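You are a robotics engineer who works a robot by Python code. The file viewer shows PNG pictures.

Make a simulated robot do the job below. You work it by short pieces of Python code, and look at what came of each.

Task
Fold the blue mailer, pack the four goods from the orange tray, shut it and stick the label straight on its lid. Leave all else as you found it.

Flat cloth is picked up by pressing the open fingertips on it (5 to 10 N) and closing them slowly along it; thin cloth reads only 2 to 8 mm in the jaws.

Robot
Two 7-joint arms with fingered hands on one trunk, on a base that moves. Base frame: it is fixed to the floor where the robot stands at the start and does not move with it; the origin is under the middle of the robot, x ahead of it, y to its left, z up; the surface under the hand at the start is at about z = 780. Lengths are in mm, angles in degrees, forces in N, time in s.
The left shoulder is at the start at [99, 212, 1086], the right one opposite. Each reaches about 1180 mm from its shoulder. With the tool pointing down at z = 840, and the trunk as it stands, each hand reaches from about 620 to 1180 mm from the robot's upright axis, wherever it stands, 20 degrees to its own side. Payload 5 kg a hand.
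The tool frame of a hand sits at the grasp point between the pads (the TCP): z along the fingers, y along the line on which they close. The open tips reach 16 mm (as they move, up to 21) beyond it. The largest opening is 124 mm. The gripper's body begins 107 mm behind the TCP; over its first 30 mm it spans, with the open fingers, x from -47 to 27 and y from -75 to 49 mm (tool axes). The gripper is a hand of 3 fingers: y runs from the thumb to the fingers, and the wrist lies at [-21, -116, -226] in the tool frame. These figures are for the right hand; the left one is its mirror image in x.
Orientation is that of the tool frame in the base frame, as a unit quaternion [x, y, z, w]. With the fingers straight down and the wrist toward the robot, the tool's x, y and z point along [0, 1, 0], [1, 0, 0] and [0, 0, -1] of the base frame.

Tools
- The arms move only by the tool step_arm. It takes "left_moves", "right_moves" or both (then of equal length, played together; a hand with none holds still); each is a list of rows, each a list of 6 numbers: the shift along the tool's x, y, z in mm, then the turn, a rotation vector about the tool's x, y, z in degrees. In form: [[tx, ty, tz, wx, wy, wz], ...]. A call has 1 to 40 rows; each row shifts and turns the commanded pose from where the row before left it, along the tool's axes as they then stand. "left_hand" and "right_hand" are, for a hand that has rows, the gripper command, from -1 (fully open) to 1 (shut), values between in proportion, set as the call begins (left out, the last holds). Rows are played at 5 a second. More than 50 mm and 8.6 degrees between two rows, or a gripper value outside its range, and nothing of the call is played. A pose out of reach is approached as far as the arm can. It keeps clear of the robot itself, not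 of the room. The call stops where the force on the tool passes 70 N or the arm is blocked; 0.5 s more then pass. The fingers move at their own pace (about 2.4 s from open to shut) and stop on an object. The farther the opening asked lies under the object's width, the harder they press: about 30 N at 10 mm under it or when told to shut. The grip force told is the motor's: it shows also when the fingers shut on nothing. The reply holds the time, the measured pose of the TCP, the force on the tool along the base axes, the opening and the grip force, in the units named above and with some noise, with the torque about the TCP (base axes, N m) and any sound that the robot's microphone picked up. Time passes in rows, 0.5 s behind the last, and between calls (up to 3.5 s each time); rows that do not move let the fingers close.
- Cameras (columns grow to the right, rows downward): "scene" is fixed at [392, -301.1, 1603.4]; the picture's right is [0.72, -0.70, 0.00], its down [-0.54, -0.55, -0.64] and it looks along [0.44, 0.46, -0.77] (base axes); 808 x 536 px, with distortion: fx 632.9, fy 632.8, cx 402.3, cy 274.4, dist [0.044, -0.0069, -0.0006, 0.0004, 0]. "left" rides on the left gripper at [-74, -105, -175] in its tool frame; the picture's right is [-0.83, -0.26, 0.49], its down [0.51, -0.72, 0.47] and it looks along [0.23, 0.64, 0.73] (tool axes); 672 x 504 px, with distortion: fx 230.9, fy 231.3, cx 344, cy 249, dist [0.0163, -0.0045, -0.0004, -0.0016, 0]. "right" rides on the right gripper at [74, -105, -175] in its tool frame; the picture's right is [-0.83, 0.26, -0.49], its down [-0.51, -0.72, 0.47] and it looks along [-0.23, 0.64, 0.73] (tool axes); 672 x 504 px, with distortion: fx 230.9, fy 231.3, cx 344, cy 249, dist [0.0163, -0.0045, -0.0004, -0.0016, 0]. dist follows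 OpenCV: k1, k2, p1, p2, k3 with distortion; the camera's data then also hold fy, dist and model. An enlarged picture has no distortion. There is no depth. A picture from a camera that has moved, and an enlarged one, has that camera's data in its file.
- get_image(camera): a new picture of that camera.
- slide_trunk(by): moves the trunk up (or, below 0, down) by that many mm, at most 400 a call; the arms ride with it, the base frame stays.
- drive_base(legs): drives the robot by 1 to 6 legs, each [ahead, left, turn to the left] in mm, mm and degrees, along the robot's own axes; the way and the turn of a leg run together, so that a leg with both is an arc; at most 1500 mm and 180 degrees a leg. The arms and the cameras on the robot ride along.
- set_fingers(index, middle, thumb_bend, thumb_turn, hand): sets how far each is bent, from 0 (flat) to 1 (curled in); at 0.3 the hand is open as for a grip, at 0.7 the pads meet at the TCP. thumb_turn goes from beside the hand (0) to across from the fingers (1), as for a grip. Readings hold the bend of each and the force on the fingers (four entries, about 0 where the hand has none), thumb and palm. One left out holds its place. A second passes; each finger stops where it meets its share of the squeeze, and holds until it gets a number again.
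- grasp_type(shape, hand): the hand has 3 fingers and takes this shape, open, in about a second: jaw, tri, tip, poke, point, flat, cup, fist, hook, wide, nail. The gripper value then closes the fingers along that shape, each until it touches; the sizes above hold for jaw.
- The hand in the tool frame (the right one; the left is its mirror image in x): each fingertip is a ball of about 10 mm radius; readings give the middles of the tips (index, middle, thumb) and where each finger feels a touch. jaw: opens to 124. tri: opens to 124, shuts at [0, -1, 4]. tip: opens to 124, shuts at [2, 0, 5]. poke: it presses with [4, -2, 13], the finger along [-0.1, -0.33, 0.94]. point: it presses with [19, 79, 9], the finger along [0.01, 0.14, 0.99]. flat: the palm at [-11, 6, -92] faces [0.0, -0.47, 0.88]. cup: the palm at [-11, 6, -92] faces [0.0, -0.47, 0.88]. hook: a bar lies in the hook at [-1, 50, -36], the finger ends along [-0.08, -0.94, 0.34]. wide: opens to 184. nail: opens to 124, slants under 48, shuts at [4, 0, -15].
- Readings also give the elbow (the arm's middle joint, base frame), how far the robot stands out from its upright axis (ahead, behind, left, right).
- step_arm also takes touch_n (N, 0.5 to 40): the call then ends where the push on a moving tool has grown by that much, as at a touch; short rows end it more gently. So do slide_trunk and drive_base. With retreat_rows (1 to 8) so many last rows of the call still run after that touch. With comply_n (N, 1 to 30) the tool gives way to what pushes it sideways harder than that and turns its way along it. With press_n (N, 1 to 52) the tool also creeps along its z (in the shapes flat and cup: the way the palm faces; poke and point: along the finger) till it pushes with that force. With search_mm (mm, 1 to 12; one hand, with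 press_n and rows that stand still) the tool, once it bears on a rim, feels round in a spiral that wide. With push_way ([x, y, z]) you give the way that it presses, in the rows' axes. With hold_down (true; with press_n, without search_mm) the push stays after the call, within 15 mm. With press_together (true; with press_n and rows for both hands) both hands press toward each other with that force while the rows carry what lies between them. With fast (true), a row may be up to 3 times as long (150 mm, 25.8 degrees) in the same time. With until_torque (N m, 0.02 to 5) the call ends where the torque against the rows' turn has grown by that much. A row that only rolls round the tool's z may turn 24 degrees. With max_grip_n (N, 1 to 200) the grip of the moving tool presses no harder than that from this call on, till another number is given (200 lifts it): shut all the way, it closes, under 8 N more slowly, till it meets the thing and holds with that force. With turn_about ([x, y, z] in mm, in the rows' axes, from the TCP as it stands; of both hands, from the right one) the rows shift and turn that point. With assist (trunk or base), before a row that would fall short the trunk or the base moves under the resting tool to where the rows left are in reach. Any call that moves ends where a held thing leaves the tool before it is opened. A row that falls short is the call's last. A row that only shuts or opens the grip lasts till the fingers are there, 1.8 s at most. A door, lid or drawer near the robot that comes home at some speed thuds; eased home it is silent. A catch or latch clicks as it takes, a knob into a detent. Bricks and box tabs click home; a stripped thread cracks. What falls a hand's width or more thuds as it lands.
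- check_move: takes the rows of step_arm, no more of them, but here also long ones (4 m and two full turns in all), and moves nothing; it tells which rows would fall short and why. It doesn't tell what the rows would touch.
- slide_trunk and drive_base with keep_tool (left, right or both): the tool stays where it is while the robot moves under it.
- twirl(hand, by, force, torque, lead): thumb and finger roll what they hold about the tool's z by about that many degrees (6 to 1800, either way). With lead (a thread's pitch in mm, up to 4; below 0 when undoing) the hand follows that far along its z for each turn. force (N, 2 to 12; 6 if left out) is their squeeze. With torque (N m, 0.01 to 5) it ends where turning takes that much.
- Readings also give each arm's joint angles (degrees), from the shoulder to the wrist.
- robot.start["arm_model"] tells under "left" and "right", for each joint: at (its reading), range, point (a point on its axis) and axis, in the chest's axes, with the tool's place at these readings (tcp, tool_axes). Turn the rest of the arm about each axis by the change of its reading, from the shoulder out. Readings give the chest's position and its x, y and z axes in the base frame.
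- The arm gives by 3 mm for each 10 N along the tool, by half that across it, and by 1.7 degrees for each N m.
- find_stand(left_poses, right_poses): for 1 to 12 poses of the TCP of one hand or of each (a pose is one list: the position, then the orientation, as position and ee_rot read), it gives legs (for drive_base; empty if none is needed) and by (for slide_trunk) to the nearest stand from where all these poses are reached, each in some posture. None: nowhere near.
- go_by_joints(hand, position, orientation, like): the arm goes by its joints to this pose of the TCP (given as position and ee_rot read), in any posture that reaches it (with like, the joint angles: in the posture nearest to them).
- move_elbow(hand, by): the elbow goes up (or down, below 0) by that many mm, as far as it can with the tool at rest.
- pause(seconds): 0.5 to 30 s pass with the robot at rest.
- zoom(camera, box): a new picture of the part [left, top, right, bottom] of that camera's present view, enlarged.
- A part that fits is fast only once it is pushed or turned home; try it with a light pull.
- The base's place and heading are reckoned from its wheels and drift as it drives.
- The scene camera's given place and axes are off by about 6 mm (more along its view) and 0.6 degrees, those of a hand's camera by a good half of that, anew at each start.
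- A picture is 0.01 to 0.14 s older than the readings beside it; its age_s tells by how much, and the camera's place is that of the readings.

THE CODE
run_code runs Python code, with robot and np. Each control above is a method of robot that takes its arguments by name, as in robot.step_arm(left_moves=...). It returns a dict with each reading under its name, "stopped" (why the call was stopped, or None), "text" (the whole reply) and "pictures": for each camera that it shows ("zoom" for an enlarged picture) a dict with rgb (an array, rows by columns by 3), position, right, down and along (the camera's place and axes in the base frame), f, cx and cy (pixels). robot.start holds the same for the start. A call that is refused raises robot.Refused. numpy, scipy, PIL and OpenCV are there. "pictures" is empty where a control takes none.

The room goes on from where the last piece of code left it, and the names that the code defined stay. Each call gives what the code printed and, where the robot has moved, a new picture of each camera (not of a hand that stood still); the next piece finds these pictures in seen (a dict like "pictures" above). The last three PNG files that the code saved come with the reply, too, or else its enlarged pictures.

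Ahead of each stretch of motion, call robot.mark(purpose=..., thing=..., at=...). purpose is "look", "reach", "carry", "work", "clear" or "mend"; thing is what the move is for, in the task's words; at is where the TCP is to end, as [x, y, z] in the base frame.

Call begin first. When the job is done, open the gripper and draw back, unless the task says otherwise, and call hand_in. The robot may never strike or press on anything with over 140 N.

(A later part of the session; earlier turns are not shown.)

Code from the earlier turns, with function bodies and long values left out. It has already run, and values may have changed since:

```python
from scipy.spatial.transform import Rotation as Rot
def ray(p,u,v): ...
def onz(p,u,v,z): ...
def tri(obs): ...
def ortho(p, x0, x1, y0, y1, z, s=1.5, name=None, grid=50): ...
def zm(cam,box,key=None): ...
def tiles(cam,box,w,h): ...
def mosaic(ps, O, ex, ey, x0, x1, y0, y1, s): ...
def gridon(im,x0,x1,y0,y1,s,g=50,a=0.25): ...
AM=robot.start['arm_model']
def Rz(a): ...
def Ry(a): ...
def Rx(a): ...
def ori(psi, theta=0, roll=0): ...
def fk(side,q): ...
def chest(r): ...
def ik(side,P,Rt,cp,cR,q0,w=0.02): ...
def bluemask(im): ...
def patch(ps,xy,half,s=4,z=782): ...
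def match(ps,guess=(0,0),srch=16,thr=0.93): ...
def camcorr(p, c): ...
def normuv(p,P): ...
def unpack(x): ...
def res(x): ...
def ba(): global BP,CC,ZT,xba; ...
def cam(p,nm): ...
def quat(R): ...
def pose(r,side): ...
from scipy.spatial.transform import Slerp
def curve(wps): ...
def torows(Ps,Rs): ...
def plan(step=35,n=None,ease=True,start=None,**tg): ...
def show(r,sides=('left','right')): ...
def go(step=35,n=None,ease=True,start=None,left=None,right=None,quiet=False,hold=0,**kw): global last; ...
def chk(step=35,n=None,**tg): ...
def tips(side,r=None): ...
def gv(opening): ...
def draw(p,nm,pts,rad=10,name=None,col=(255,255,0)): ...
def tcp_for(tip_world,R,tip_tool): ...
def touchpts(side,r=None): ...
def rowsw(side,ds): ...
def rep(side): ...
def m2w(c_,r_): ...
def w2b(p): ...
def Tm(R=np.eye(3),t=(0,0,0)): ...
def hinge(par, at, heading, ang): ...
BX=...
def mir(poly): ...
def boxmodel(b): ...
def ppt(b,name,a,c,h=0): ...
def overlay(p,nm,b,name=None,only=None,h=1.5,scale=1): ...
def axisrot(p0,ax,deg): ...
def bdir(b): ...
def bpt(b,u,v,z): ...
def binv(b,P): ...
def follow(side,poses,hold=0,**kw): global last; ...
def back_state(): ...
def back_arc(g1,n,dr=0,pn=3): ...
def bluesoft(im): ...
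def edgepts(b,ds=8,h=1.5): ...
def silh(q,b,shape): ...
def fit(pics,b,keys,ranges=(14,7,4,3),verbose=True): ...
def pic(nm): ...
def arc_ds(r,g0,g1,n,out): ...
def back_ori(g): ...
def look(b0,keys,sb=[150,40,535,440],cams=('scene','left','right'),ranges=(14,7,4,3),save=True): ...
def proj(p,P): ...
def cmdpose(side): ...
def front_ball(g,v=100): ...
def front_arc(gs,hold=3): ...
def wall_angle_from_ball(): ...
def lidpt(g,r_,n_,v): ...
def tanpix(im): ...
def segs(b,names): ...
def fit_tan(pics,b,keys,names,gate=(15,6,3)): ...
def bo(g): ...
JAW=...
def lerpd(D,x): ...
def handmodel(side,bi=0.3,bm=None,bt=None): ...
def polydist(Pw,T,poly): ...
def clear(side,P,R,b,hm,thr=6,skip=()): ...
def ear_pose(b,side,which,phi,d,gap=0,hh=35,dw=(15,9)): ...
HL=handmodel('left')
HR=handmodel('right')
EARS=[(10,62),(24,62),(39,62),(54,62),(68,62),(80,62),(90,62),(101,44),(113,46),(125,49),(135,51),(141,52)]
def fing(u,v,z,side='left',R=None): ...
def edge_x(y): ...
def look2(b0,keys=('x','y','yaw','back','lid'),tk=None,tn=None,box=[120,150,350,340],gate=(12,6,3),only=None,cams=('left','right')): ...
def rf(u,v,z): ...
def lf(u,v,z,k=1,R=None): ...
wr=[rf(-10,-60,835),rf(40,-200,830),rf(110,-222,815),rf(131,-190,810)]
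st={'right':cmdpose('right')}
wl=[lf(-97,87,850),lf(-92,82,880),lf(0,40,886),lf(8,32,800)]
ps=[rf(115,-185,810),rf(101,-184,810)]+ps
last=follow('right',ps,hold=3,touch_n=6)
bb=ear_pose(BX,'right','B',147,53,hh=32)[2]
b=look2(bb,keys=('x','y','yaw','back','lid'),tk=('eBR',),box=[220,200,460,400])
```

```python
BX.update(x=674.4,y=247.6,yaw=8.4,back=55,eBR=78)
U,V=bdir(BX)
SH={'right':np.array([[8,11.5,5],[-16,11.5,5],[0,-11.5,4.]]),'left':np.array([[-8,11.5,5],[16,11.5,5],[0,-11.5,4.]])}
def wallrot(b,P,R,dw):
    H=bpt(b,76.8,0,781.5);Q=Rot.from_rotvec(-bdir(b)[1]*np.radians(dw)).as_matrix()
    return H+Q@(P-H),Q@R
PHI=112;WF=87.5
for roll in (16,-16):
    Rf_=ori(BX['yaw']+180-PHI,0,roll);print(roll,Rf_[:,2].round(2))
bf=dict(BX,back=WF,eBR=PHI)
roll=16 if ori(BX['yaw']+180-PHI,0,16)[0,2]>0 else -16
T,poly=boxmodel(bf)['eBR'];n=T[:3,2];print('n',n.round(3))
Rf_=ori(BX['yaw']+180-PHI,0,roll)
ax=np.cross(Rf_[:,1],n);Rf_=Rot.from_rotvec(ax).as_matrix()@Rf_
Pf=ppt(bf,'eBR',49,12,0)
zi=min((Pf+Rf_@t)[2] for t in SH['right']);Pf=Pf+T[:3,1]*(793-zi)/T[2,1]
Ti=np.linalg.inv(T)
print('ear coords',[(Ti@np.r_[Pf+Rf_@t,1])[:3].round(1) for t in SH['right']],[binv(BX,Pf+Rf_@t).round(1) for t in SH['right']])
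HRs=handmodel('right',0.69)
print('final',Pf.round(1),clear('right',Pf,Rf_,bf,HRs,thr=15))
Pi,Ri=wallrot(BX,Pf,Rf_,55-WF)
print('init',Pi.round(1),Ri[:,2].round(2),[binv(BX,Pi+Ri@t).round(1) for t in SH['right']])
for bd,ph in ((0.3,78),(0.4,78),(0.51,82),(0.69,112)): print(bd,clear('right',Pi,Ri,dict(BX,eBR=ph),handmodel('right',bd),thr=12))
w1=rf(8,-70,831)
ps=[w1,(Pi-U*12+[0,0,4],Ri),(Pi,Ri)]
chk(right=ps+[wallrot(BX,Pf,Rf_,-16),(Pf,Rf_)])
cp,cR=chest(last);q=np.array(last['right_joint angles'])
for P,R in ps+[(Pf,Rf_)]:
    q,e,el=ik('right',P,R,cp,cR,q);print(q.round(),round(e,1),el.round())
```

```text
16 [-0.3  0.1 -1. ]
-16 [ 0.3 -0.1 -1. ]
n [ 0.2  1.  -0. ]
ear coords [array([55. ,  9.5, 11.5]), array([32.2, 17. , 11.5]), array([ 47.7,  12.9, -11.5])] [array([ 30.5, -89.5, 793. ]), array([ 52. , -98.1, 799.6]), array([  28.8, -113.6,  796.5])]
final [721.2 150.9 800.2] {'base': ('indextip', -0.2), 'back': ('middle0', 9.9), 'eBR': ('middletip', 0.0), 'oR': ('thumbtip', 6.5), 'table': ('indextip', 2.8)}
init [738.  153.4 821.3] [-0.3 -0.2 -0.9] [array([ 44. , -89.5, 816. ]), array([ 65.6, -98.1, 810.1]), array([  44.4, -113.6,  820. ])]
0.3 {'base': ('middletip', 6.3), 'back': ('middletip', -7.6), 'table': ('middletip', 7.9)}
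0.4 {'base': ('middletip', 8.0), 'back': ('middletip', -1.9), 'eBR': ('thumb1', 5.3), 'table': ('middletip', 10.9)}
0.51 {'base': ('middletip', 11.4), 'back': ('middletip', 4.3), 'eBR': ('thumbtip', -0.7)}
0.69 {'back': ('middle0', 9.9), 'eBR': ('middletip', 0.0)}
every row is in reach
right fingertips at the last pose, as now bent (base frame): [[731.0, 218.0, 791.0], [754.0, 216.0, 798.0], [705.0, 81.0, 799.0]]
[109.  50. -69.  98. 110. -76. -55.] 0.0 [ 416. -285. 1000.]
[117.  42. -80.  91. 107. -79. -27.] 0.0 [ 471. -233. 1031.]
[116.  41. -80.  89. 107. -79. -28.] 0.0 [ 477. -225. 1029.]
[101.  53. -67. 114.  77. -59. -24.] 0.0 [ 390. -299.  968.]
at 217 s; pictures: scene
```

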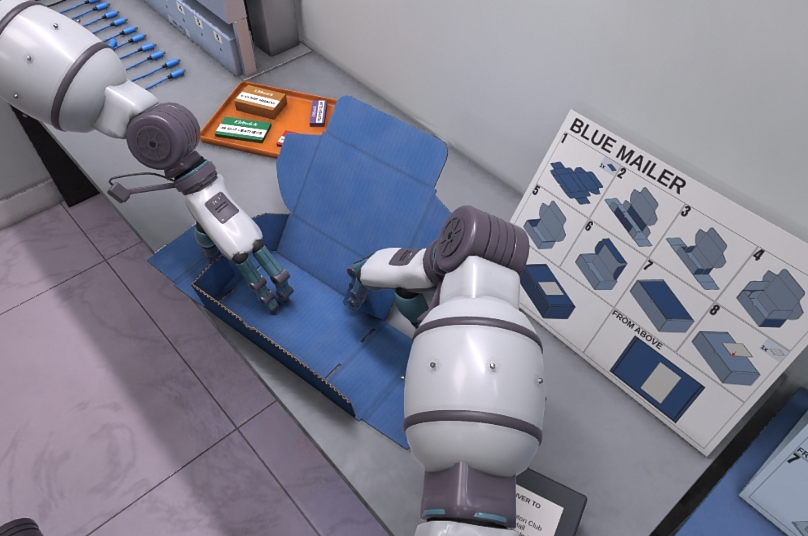

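```python
print(clear('left',*pose(last,'left'),bf,HL,thr=15))
Rm=Slerp([0,1],Rot.from_matrix([pose(last,'right')[1],Ri]))(0.35).as_matrix()
w1=(tcp_for(bpt(BX,6,-66,831),Rm,[9,45,5]),Rm)
Rm2=Slerp([0,1],Rot.from_matrix([pose(last,'right')[1],Ri]))(0.75).as_matrix()
w2=(tcp_for(bpt(BX,24,-56,822),Rm2,[9,40,5]),Rm2)
print(binv(BX,pose(last,'right')[0]).round(),binv(BX,w1[0]).round(),binv(BX,w2[0]).round(),binv(BX,Pi).round(),binv(BX,Pi+Ri@[9,39,5]).round())
robot.mark(purpose='reach',thing='blue mailer: right back ear, to pull the back wall upright',at=Pi.round().tolist())
go(right=[w1,w2,(Pi,Ri)],step=16,right_hand=gv(58));rep('right')
b=look2(dict(BX,eBR=85),keys=('x','y','yaw','back','lid'),tk=('eBR',),box=[220,200,460,400],cams=('right',));print(b)
```

```text
{'base': ('indextip', 0.4), 'oL': ('thumbtip', -0.1), 'rimL': ('thumbtip', 14.8), 'table': ('thumbtip', 2.9)}
[  55. -155.  836.] [  10. -111.  838.] [ 24. -96. 831.] [  49. -102.  821.] [ 52. -64. 810.]
t 219.7 stopped: None
right [738.7 153.3 821.3] y [0.17, 0.96, -0.22] z [-0.28, -0.17, -0.94] F [-0.3, 1.3, 0.7] open 57.8 ff [0.1, 0.1, 0.1, 0.1, 0.2, 0.0] q [109.0, 39.0, -69.0, 89.0, 101.0, -86.0, -27.0]
    tips [[736.2, 190.2, 809.7], [757.8, 185.3, 804.3], [731.4, 114.5, 827.5]] bend [0.51, 0.52, 0.51, 1.0]
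  > right joints allow a turn about the tool's z of: [210.0, -130.0]
t 219.7 stopped: None
right [738.7 153.3 821.3] y [0.17, 0.96, -0.22] z [-0.28, -0.17, -0.94] F [-0.3, 1.3, 0.7] open 57.8 ff [0.1, 0.1, 0.1, 0.1, 0.2, 0.0] q [109.0, 39.0, -69.0, 89.0, 101.0, -86.0, -27.0]
    tips [[736.2, 190.2, 809.7], [757.8, 185.3, 804.3], [731.4, 114.5, 827.5]] bend [0.51, 0.52, 0.51, 1.0]
  > right joints allow a turn about the tool's z of: [210.0, -130.0]
touch tool None world [] mean None tips [[7.6, 37.6, 5.6], [-15.2, 37.7, 5.3], [-0.1, -39.9, 2.6]]
{'x': '674.1±0.1', 'y': '247.7±0.3', 'yaw': '8.5±0.1', 'back': '52.2±0.3', 'lid': '-1.1±0.6'} n 366 med 0.63
tan {'eBR': 85.8} [49, 42] 0.41
{'x': 674.1078996508971, 'y': 247.68766408806303, 'yaw': 8.454993626175316, 'front': 83.67832461862086, 'back': 52.165457990702535, 'lid': -1.1072054950769505, 'tuck': 0, 'dL': 2, 'dR': 0, 'eFL': 83, 'eFR': 0, 'eBL': 75, 'eBR': 85.8371443604406, 'oL': 0, 'oR': 0, 'r1L': 0, 'r2L': 0, 'r1R': 0, 'r2R': 0}
at 220 s; pictures: scene, right, a.png, b.png
```

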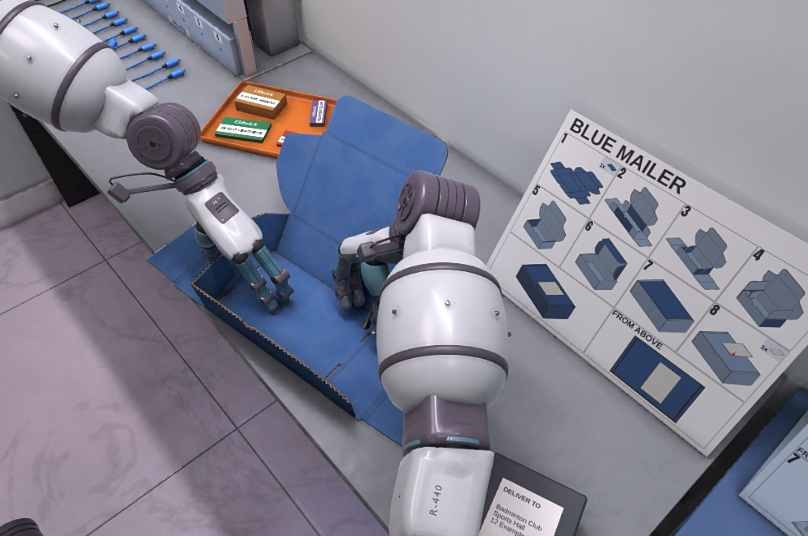

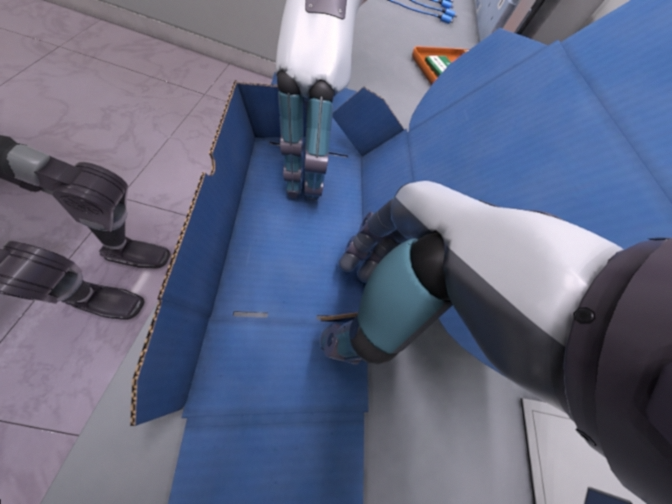

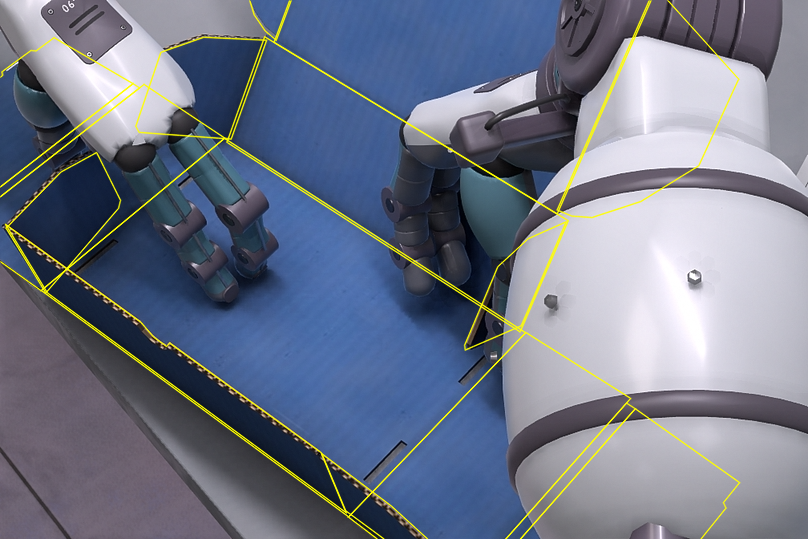

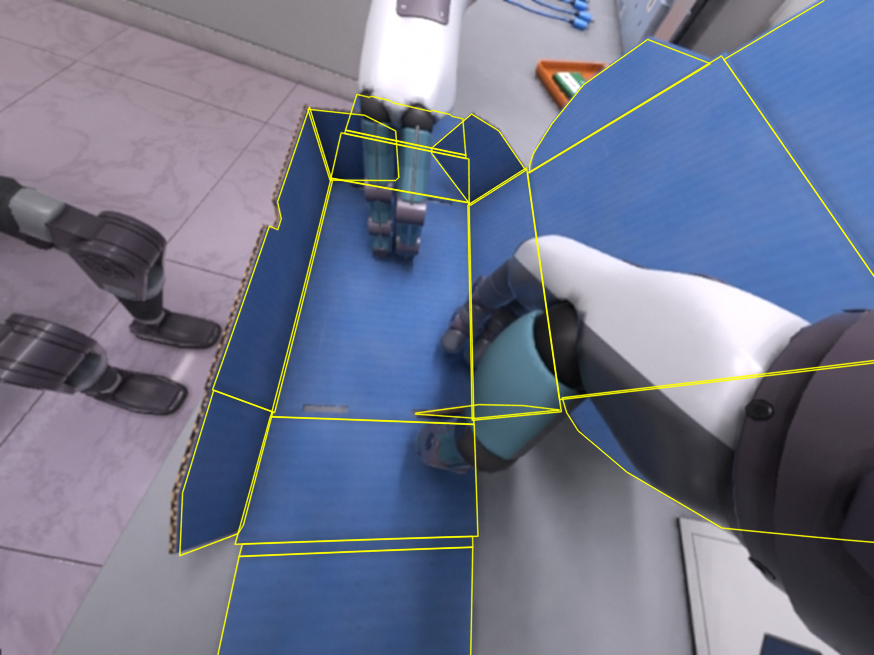

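```python
Pi,Ri=wallrot(BX,Pf,Rf_,51.5-WF)
robot.mark(purpose='work',thing='blue mailer: pinch the right back ear',at=Pi.round().tolist())
go(right=[(Pi,Ri)],n=2,hold=7,right_hand=1,max_grip_n=16);rep('right')
b=look2(dict(BX,back=52,eBR=112),keys=('x','y','yaw','back','lid'),box=[220,200,460,400],cams=('right',));print(b)
Ti=np.linalg.inv(boxmodel(dict(BX,back=b['back'],eBR=112))['eBR'][0]);print([(Ti@np.r_[t,1])[:3].round(1) for t in tips('right')])
```

```text
t 222.1 stopped: None
right [739.6 152.7 822. ] y [0.16, 0.96, -0.23] z [-0.34, -0.16, -0.93] F [0.5, 0.6, 0.0] open 0.0 ff [0.4, 1.2, 0.1, 0.1, 1.6, 0.1] q [110.0, 38.0, -69.0, 86.0, 102.0, -88.0, -27.0]
    tips [[731.6, 159.2, 817.8], [753.7, 155.7, 810.9], [736.2, 138.8, 821.7]] bend [0.7, 0.7, 0.69, 1.0]
  > right joints allow a turn about the tool's z of: [210.0, -100.0]
t 222.1 stopped: None
right [739.6 152.7 822. ] y [0.16, 0.96, -0.23] z [-0.34, -0.16, -0.93] F [0.5, 0.6, 0.0] open 0.0 ff [0.4, 1.2, 0.1, 0.1, 1.6, 0.1] q [110.0, 38.0, -69.0, 86.0, 102.0, -88.0, -27.0]
    tips [[731.6, 159.2, 817.8], [753.7, 155.7, 810.9], [736.2, 138.8, 821.7]] bend [0.7, 0.7, 0.69, 1.0]
  > right joints allow a turn about the tool's z of: [210.0, -100.0]
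touch tool [[7.7, -1.9, 5.7], [-16.1, 0.1, 5.1], [0.5, -4.8, 4.0]] world [[730.2, 151.7, 819.5], [752.8, 148.3, 812.4], [737.0, 147.6, 819.6]] mean [-0.09, -0.3, 0.36] tips [[7.6, 5.9, 5.5], [-15.7, 7.7, 5.0], [-0.1, -13.8, 3.7]]
{'x': '674.2±0.1', 'y': '247.5±0.3', 'yaw': '8.5±0.1', 'back': '52.5±0.4', 'lid': '-1.3±0.7'} n 367 med 0.6
{'x': 674.2085087054063, 'y': 247.5368422735448, 'yaw': 8.50577725054423, 'front': 83.67832461862086, 'back': 52.50930861605426, 'lid': -1.2768234655620996, 'tuck': 0, 'dL': 2, 'dR': 0, 'eFL': 83, 'eFR': 0, 'eBL': 75, 'eBR': 112, 'oL': 0, 'oR': 0, 'r1L': 0, 'r2L': 0, 'r1R': 0, 'r2R': 0}
[array([54.2,  8.7,  5. ]), array([32.1, 16.1,  6.7]), array([ 47.5,  12.7, -14.7])]
at 222 s; pictures: scene, right, a.png, b.png
```

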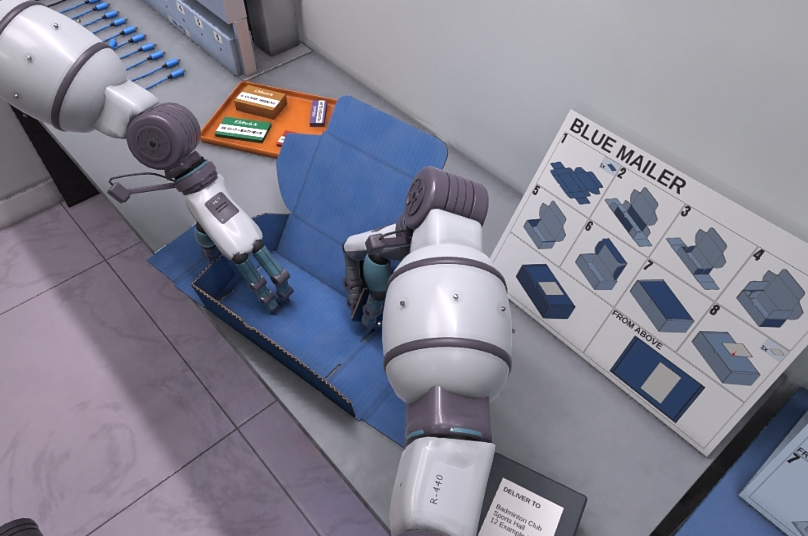

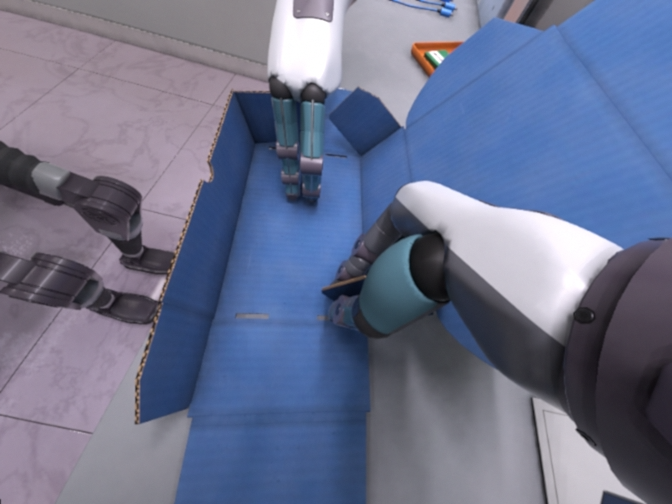

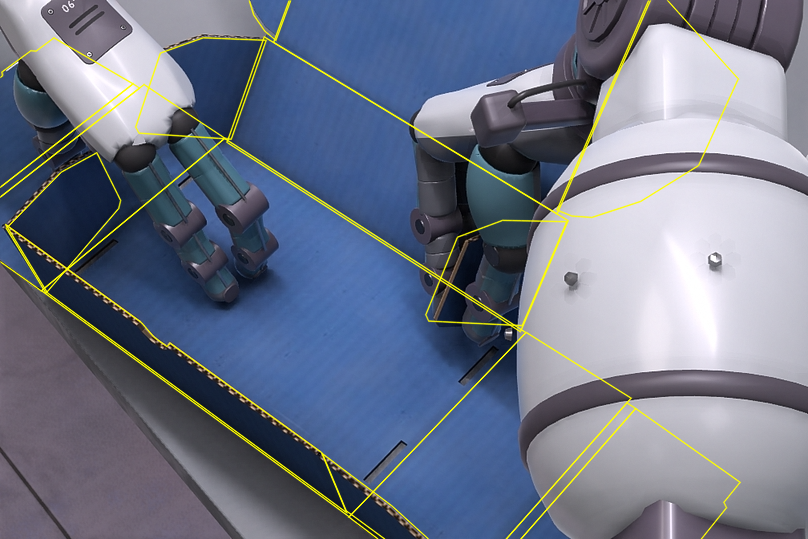

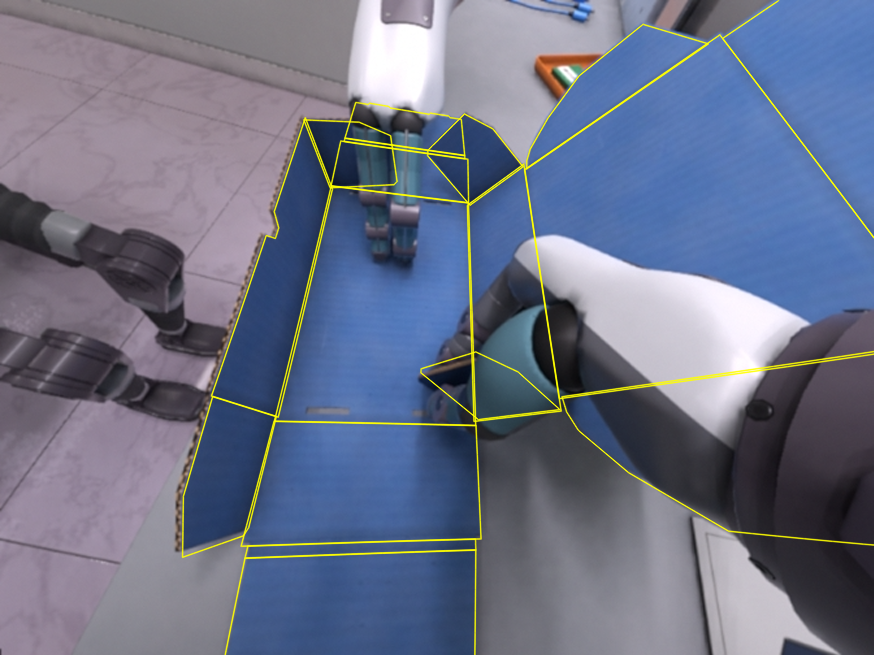

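```python
P,R=pose(last,'right')
ps=[wallrot(BX,P,R,a) for a in (3,8,14,20,26,30,33)]
robot.mark(purpose='work',thing='blue mailer: raise the back wall by its ear',at=ps[-1][0].round().tolist())
last=follow('right',ps,hold=1);rep('right');print(last['right_finger_force'])
b=look2(dict(BX,back=85,eBR=109),keys=('x','y','yaw','back','lid'),box=[100,130,420,380],cams=('right','left'));print(b)
print([binv(BX,t).round(1) for t in tips('right')])
```

```text
t 224.0 stopped: None
right [723.8 150.2 800.7] y [0.24, 0.97, -0.03] z [0.22, -0.08, -0.97] F [0.6, -0.6, 1.3] open 0.0 ff [11.8, 4.1, 0.0, 0.0, 14.8, 0.0] q [102.0, 52.0, -67.0, 112.0, 80.0, -61.0, -25.0]
    tips [[718.1, 155.3, 794.2], [742.0, 153.0, 800.1], [721.6, 137.0, 798.3]] bend [0.71, 0.71, 0.69, 1.0]
  > right joints allow a turn about the tool's z of: [110.0, -170.0]
touch tool [[8.3, -2.3, 5.8], [-17.2, 0.0, 3.7], [-0.3, -5.0, 3.7]] world [[716.7, 149.4, 793.2], [740.9, 146.1, 801.1], [723.7, 145.0, 797.3]] mean None tips [[8.0, 3.8, 4.7], [-16.5, 7.0, 4.3], [-0.3, -13.3, 2.9]]
15.8
{'x': '674.0±0.1', 'y': '247.6±0.2', 'yaw': '8.3±0.0', 'back': '83.1±0.3', 'lid': '0.1±0.5'} n 573 med 0.69
{'x': 674.0026116118496, 'y': 247.57041201179823, 'yaw': 8.33679187358702, 'front': 83.67832461862086, 'back': 83.13576554303825, 'lid': 0.06778043215040427, 'tuck': 0, 'dL': 2, 'dR': 0, 'eFL': 83, 'eFR': 0, 'eBL': 75, 'eBR': 109, 'oL': 0, 'oR': 0, 'r1L': 0, 'r2L': 0, 'r1R': 0, 'r2R': 0}
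[array([ 29.8, -97.7, 794.2]), array([  53.1, -103.5,  800.1]), array([  30.5, -116.3,  798.3])]
at 224 s; pictures: scene, right, a.png, b.png, c.png
```

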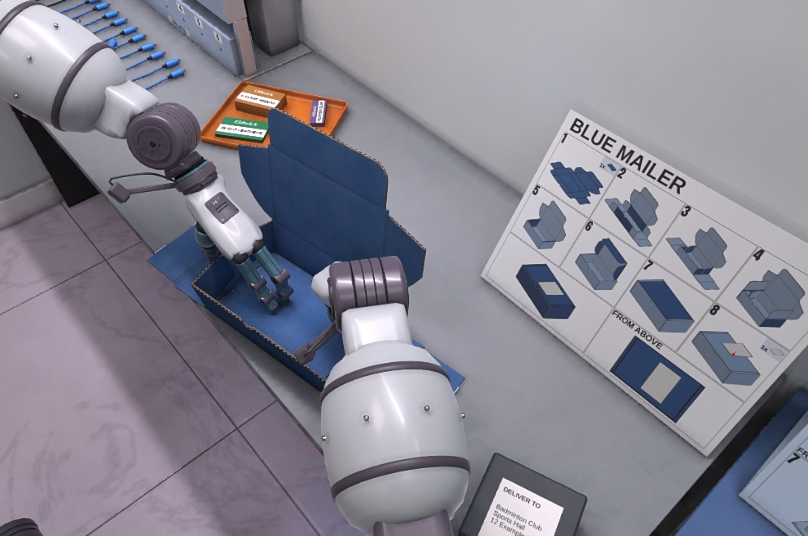

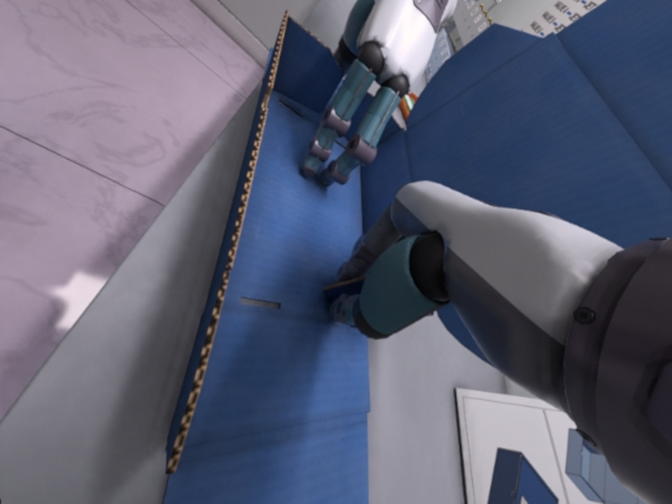

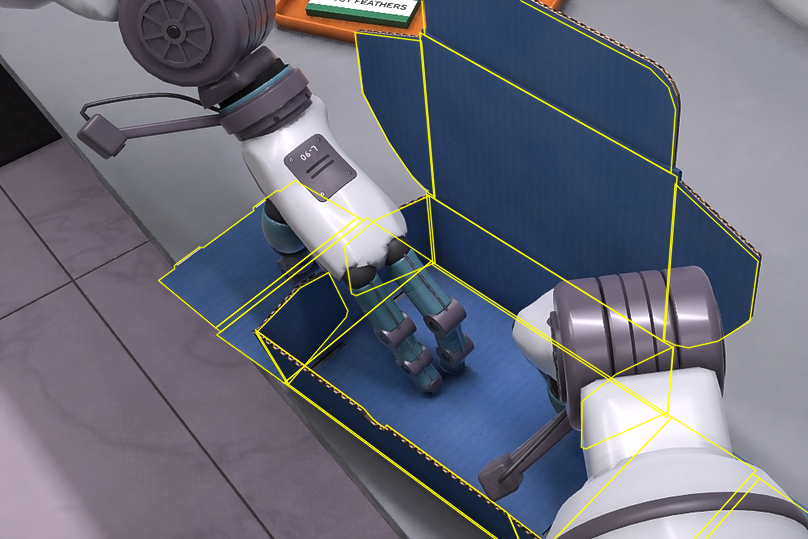

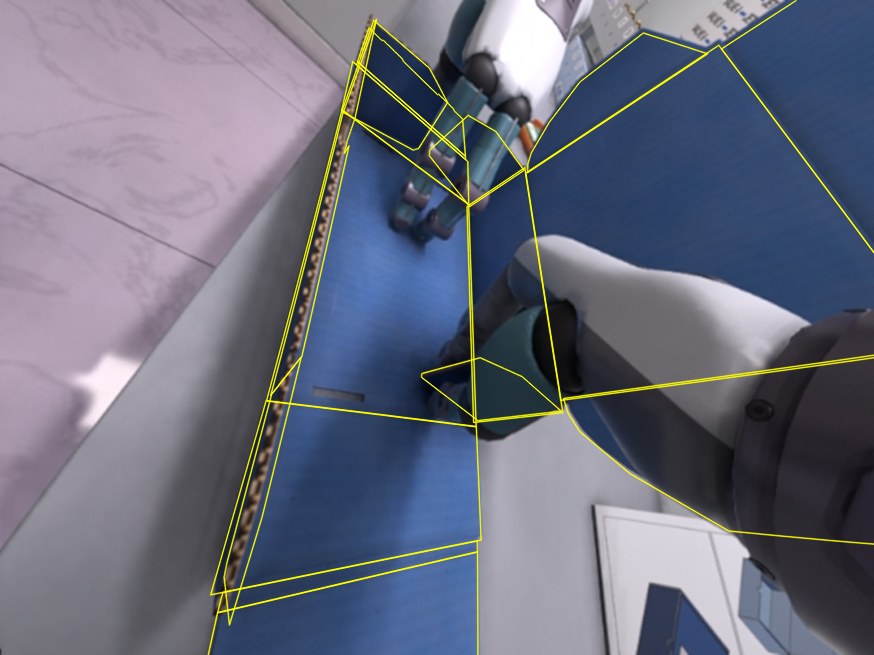

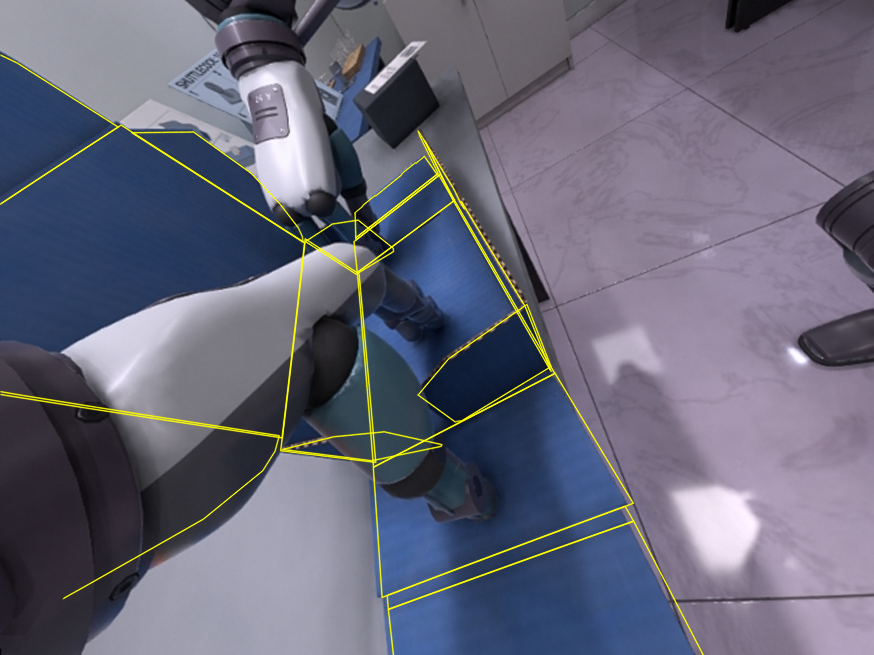

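```python
P,R=pose(last,'right')
ps=[wallrot(BX,P,R,a) for a in (1.5,3)]
rows=torows([P]+[p[0] for p in ps],[R]+[p[1] for p in ps])+[[0]*6]*5
robot.mark(purpose='work',thing='blue mailer: hold the back wall upright and the base down',at=ps[-1][0].round().tolist())
last=robot.step_arm(right_moves=rows,press_n=24,hold_down=True,push_way=(R.T@[0,0,-1]).tolist());rep('right');print(last['right_finger_force'])
b=look2(dict(BX,back=86,eBR=109),keys=('x','y','yaw','back','lid'),box=[100,130,420,380],cams=('right','left'));print(b)
print([binv(BX,t).round(1) for t in tips('right')]);rep('left')
```

```text
t 226.0 stopped: None
right [721.8 152.1 801.7] y [0.24, 0.97, 0.0] z [0.27, -0.06, -0.96] F [-0.5, -1.3, 23.8] open 0.0 ff [38.8, 2.5, 0.0, 0.0, 18.6, 0.0] q [101.0, 53.0, -67.0, 114.0, 77.0, -58.0, -24.0]
    tips [[716.1, 156.6, 795.5], [739.1, 153.6, 802.5], [720.4, 137.7, 798.1]] bend [0.71, 0.71, 0.69, 1.0]
  > right joints allow a turn about the tool's z of: [110.0, -170.0]
touch tool [[10.8, 2.2, 11.0], [-17.2, -1.3, 4.2], [0.4, -6.2, 3.4]] world [[715.2, 156.0, 788.2], [738.7, 146.6, 802.4], [720.9, 146.0, 798.3]] mean [0.24, -1.34, 22.94] tips [[8.1, 3.0, 4.1], [-16.0, 5.6, 3.8], [-1.0, -14.3, 4.0]]
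16.2
{'x': '674.9±0.1', 'y': '247.7±0.2', 'yaw': '8.5±0.0', 'back': '84.5±0.3', 'lid': '-0.4±0.4'} n 623 med 0.7
{'x': 674.9429613852259, 'y': 247.67603333783921, 'yaw': 8.493544106381599, 'front': 83.67832461862086, 'back': 84.46637269094393, 'lid': -0.35991242674731977, 'tuck': 0, 'dL': 2, 'dR': 0, 'eFL': 83, 'eFR': 0, 'eBL': 75, 'eBR': 109, 'oL': 0, 'oR': 0, 'r1L': 0, 'r2L': 0, 'r1R': 0, 'r2R': 0}
[array([ 27.9, -96.1, 795.5]), array([  50.3, -102.4,  802.5]), array([  29.5, -115.4,  798.1])]
t 226.0 stopped: None
left [652.9 350.8 796.3] y [0.15, -0.99, 0.02] z [0.02, -0.02, -1.0] F [2.0, 3.0, 20.4] open 111.6 ff [0.0, 14.8, 0.1, 0.0, 4.8, 0.0] q [-28.0, 136.0, 48.0, 114.0, 125.0, -28.0, -40.0]
    tips [[655.1, 279.5, 793.6], [678.4, 281.6, 793.8], [641.3, 418.0, 793.3]] bend [0.3, 0.3, 0.38, 0.97]
  > right joints allow a turn about the tool's z of: [110.0, -170.0]
touch tool [None, [10.1, 76.1, 14.8], [-6.3, -76.3, 12.7]] world [[674.8, 276.9, 783.1], [635.2, 425.0, 782.1]] mean [0.88, 2.76, 19.1] tips [[-8.8, 70.7, 3.9], [14.5, 72.2, 4.1], [-1.2, -68.2, 1.7]]
at 226 s; pictures: scene, a.png, b.png, c.png
```

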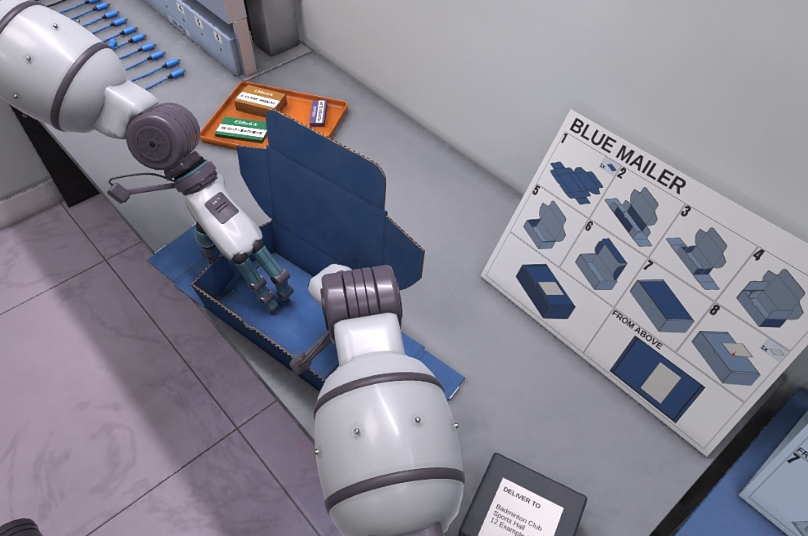

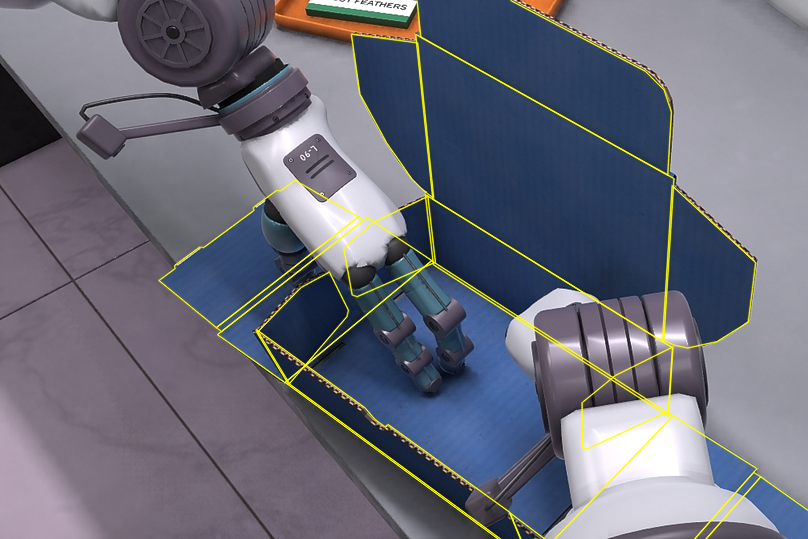

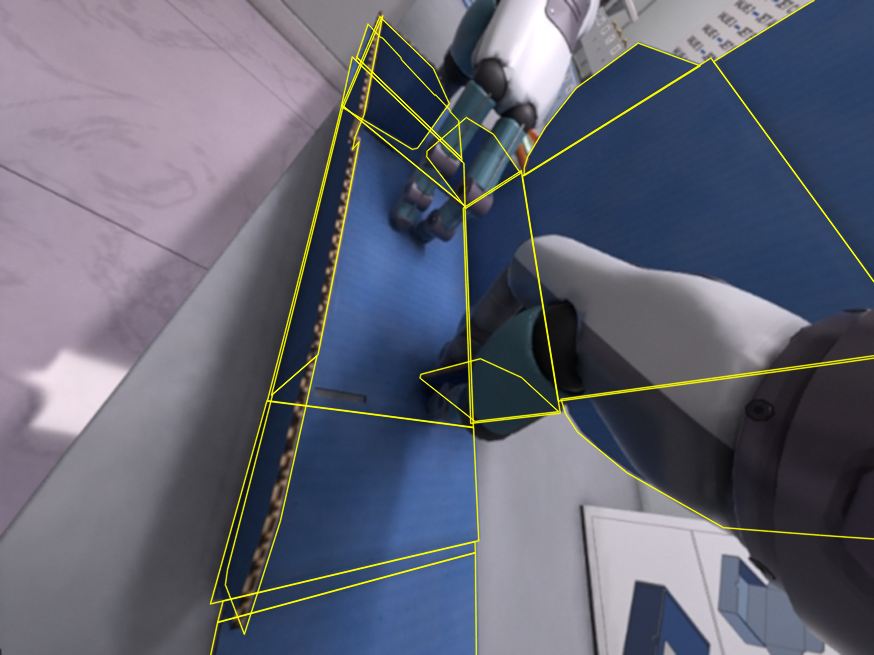

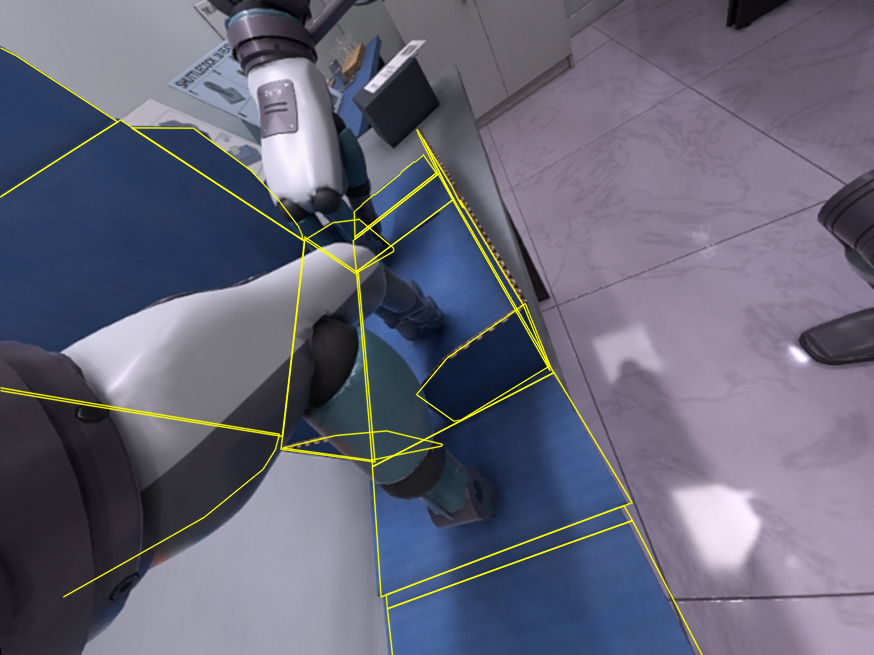

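```python
BX.update(x=674.5,y=247.6,yaw=8.4,back=84.5,front=83.7,eBR=109,lid=0)
def so(side,th,b=None):
    b=b or BX;return ori(b['yaw']-(90 if side=='left' else -90),th)
def lm(u,v,z,th,tip=None):
    R=so('left',th);return tcp_for(bpt(BX,u,v,z),R,JAW['left'][1] if tip is None else tip),R
def arc_o(al,r=135): a=np.radians(al);return 124+r*np.cos(a)+11.5*np.sin(a),781.5+r*np.sin(a)-11.5*np.cos(a)
st={'left':cmdpose('left')}
wA=[lm(8,38,850,0),lm(0,90,885,2),lm(-45,230,880,12),lm(-76,305,820,25),lm(-72,304,772,30)]
f,L=curve([st['left']]+wA);Ps,Rs=f(np.linspace(0,1,25))
for P,R in zip(Ps,Rs):
    o=clear('left',P,R,BX,HL,thr=8);o.pop('table',None)
    Pw=P+HL[1]@R.T;dx=edge_x(Pw[:,1])-Pw[:,0];dz=Pw[:,2]-780
    dt=np.hypot(np.maximum(dx,0),np.maximum(dz,0))-HL[2]
    print(binv(BX,P+R@JAW['left'][1]).round(),o,'table',HL[0][dt.argmin()],dt.min().round(1))
print(robot.check_move(**plan(35,None,True,st,left=wA))['text'])
cp,cR=chest(last);q=np.array(last['left_joint angles'])
for P,R in wA+[lm(-66,272,760,30),lm(-50,*arc_o(35),20),lm(0,*arc_o(90),0),lm(0,63,869,0)]:
    q,e,el=ik('left',P,R,cp,cR,q);print(q.round(),round(e,1),el.round())
print(last['left_elbow'])
```

```text
[ 10.  35. 782.] {'base': ('indextip', -10.0), 'oL': ('thumbtip', -10.0)} table thumbtip -8.3
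[ 10.  35. 803.] {} table indextip 13.4
[  9.  36. 823.] {} table indextip 32.8
[  9.  37. 839.] {} table indextip 49.3
[  8.  39. 853.] {} table indextip 63.0
[  6.  49. 867.] {} table indextip 76.9
[  4.  68. 878.] {} table thumbtip 88.1
[  1.  87. 885.] {} table thumbtip 92.9
[ -3. 104. 886.] {} table thumbtip 91.4
[ -8. 122. 887.] {} table thumbtip 89.0
[-13. 140. 887.] {} table thumbtip 86.0
[-19. 159. 886.] {} table thumbtip 82.5
[-26. 177. 886.] {} table thumbtip 78.5
[-32. 195. 884.] {} table thumbtip 74.4
[-38. 212. 883.] {} table thumbtip 70.8
[-44. 227. 880.] {} table thumbtip 68.0
[-50. 243. 877.] {} table thumbtip 63.8
[-57. 259. 870.] {} table thumbtip 58.3
[-64. 275. 860.] {} table thumbtip 54.3
[-70. 290. 848.] {} table thumbtip 53.4
[-74. 300. 834.] {} table middletip 50.5
[-76. 305. 821.] {} table middletip 40.3
[-76. 306. 806.] {} table middletip 29.3
[-75. 306. 790.] {} table middletip 19.5
[-72. 304. 772.] {} table middletip 14.6
every row is in reach
left fingertips at the last pose, as now bent (base frame): [[535.0, 535.0, 780.0], [560.0, 537.0, 779.0], [524.0, 658.0, 715.0]]
[-36. 130.  66. 114. 115. -43. -30.] 0.0 [ 415.  831. 1178.]
[-31. 123.  65. 116. 121. -46. -37.] 0.0 [ 365.  870. 1184.]
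[-24. 101.  54. 121. 133. -49. -60.] 0.0 [ 209.  949. 1129.]
[ -5.  90.  23. 116. 149. -51. -89.] 0.0 [ 129.  964. 1077.]
[ -35.   94.   43.  111.  162.  -49. -106.] 0.0 [ 160.  961. 1082.]
[ -44.   98.   50.  112.  164.  -45. -107.] 0.0 [ 188.  956. 1080.]
[-29.  98.  52. 119. 143. -46. -76.] 0.0 [ 191.  955. 1108.]
[-28. 119.  65. 116. 123. -53. -39.] 0.0 [ 332.  889. 1189.]
[-33. 127.  66. 116. 117. -45. -32.] 0.0 [ 391.  849. 1185.]
[434.6, 795.6, 1221.2]
at 228 s; pictures: scene
```

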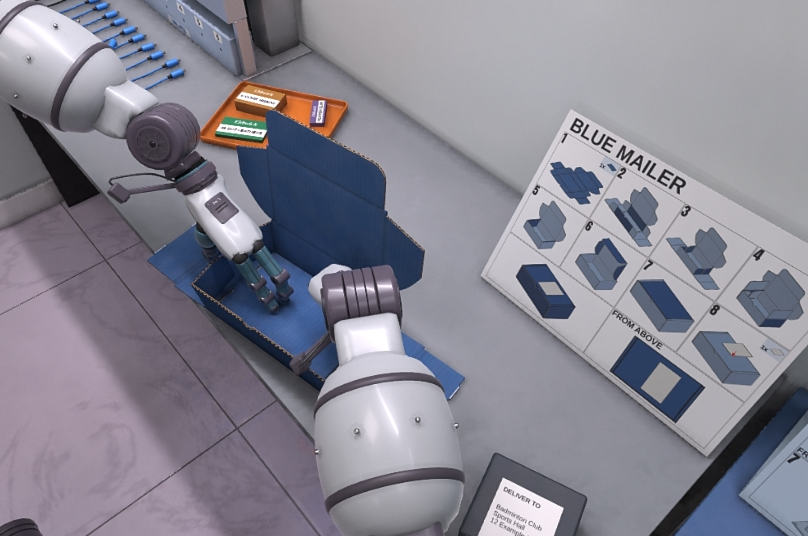

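```python
def cmdpose(side):
    key=side+' fingertips at the last pose, as now bent (base frame)'
    g=lambda d:np.array(robot.check_move(**{side+'_moves':[list(d)+[0,0,0]]})[key]).mean(0)
    P,R=pose(last,side);c0=g([0,0,0]);A=np.stack([(g(np.eye(3)[i]*150)-g(-np.eye(3)[i]*150))/300 for i in range(3)],1)
    if np.abs(A-R).max()<0.08:
        u_,s_,vt=np.linalg.svd(A);Rc=u_@vt
    else: print('cmdpose: fallback',A.round(2));Rc=R
    tm=np.array(last[side+'_fingertips']).mean(0)
    return c0-Rc@tm,Rc
st={'left':cmdpose('left')}
print(st['left'][0].round(1),pose(last,'left')[0],np.degrees(Rot.from_matrix(st['left'][1]@pose(last,'left')[1].T).as_rotvec()).round(2))
t=robot.check_move(**plan(35,None,True,st,left=wA));print(t['text']);print(bpt(BX,-72,304,772))
```

```text
[653.4 351.  785.7] [652.9 350.8 796.3] [ 1.2  1.  -0.2]
every row is in reach
left fingertips at the last pose, as now bent (base frame): [[534.0, 535.0, 774.0], [559.0, 537.0, 773.0], [523.0, 656.0, 706.0]]
[558.9 537.8 772. ]
at 230 s; pictures: scene
```

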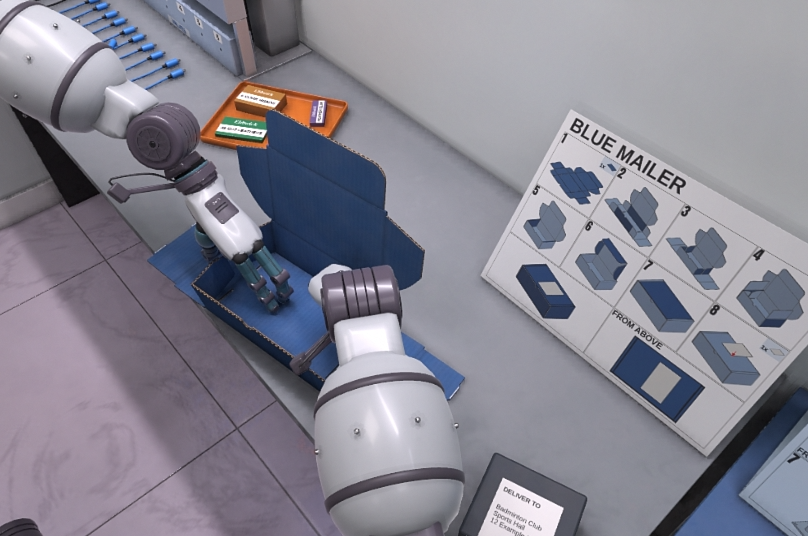

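```python
robot.mark(purpose='reach',thing='blue mailer: left side wall, under its corner',at=wA[-1][0].round().tolist())
go(left=wA,start=st,step=34,left_hand=-1);rep('right')
b=look2(dict(BX),keys=('x','y','yaw','back'),box=[60,170,300,350],cams=('right','left'));print(b)
print([binv(BX,t).round(1) for t in tips('left')])
```

```text
t 234.3 stopped: None
left [533.8 600.8 741.9] y [0.13, -0.86, 0.5] z [0.08, -0.49, -0.87] F [-0.3, 0.1, -0.5] open 123.3 ff [0.0, 0.1, 0.0, 0.0, 0.0, 0.0] q [-32.0, 94.0, 39.0, 112.0, 162.0, -49.0, -106.0]
    tips [[534.3, 537.0, 773.9], [558.3, 539.0, 773.6], [524.9, 662.9, 703.8]] bend [0.3, 0.3, 0.3, 0.97]
  > left joints allow a turn about the tool's z of: [120.0, -50.0]
t 234.3 stopped: None
right [722.1 152.6 801.6] y [0.24, 0.97, 0.0] z [0.27, -0.06, -0.96] F [-2.8, -1.0, 23.3] open 0.0 ff [37.9, 2.4, 0.1, 0.0, 19.2, 0.0] q [101.0, 53.0, -67.0, 114.0, 77.0, -59.0, -24.0]
    tips [[716.1, 156.2, 795.4], [739.4, 154.1, 802.4], [720.7, 138.2, 798.0]] bend [0.71, 0.71, 0.69, 1.0]
  > left joints allow a turn about the tool's z of: [120.0, -50.0]
touch tool [[11.1, 1.3, 10.4], [-16.5, -1.7, 4.3], [0.3, -6.6, 3.6]] world [[714.8, 155.7, 788.5], [738.2, 146.9, 802.0], [721.2, 146.0, 798.0]] mean None tips [[8.1, 2.1, 4.1], [-16.0, 5.6, 3.8], [-1.0, -14.3, 4.0]]
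{'x': '675.3±0.1', 'y': '247.5±0.2', 'yaw': '8.6±0.0', 'back': '84.3±0.0'} n 685 med 0.71
{'x': 675.2846170165426, 'y': 247.52600057822164, 'yaw': 8.615749669879722, 'front': 83.7, 'back': 84.31337738088554, 'lid': 0, 'tuck': 0, 'dL': 2, 'dR': 0, 'eFL': 83, 'eFR': 0, 'eBL': 75, 'eBR': 109, 'oL': 0, 'oR': 0, 'r1L': 0, 'r2L': 0, 'r1R': 0, 'r2R': 0}
[array([-96.4, 306.8, 773.9]), array([-72.4, 305.3, 773.6]), array([-87.3, 432.7, 703.8])]
at 234 s; pictures: scene, left, a.png, b.png, c.png
```

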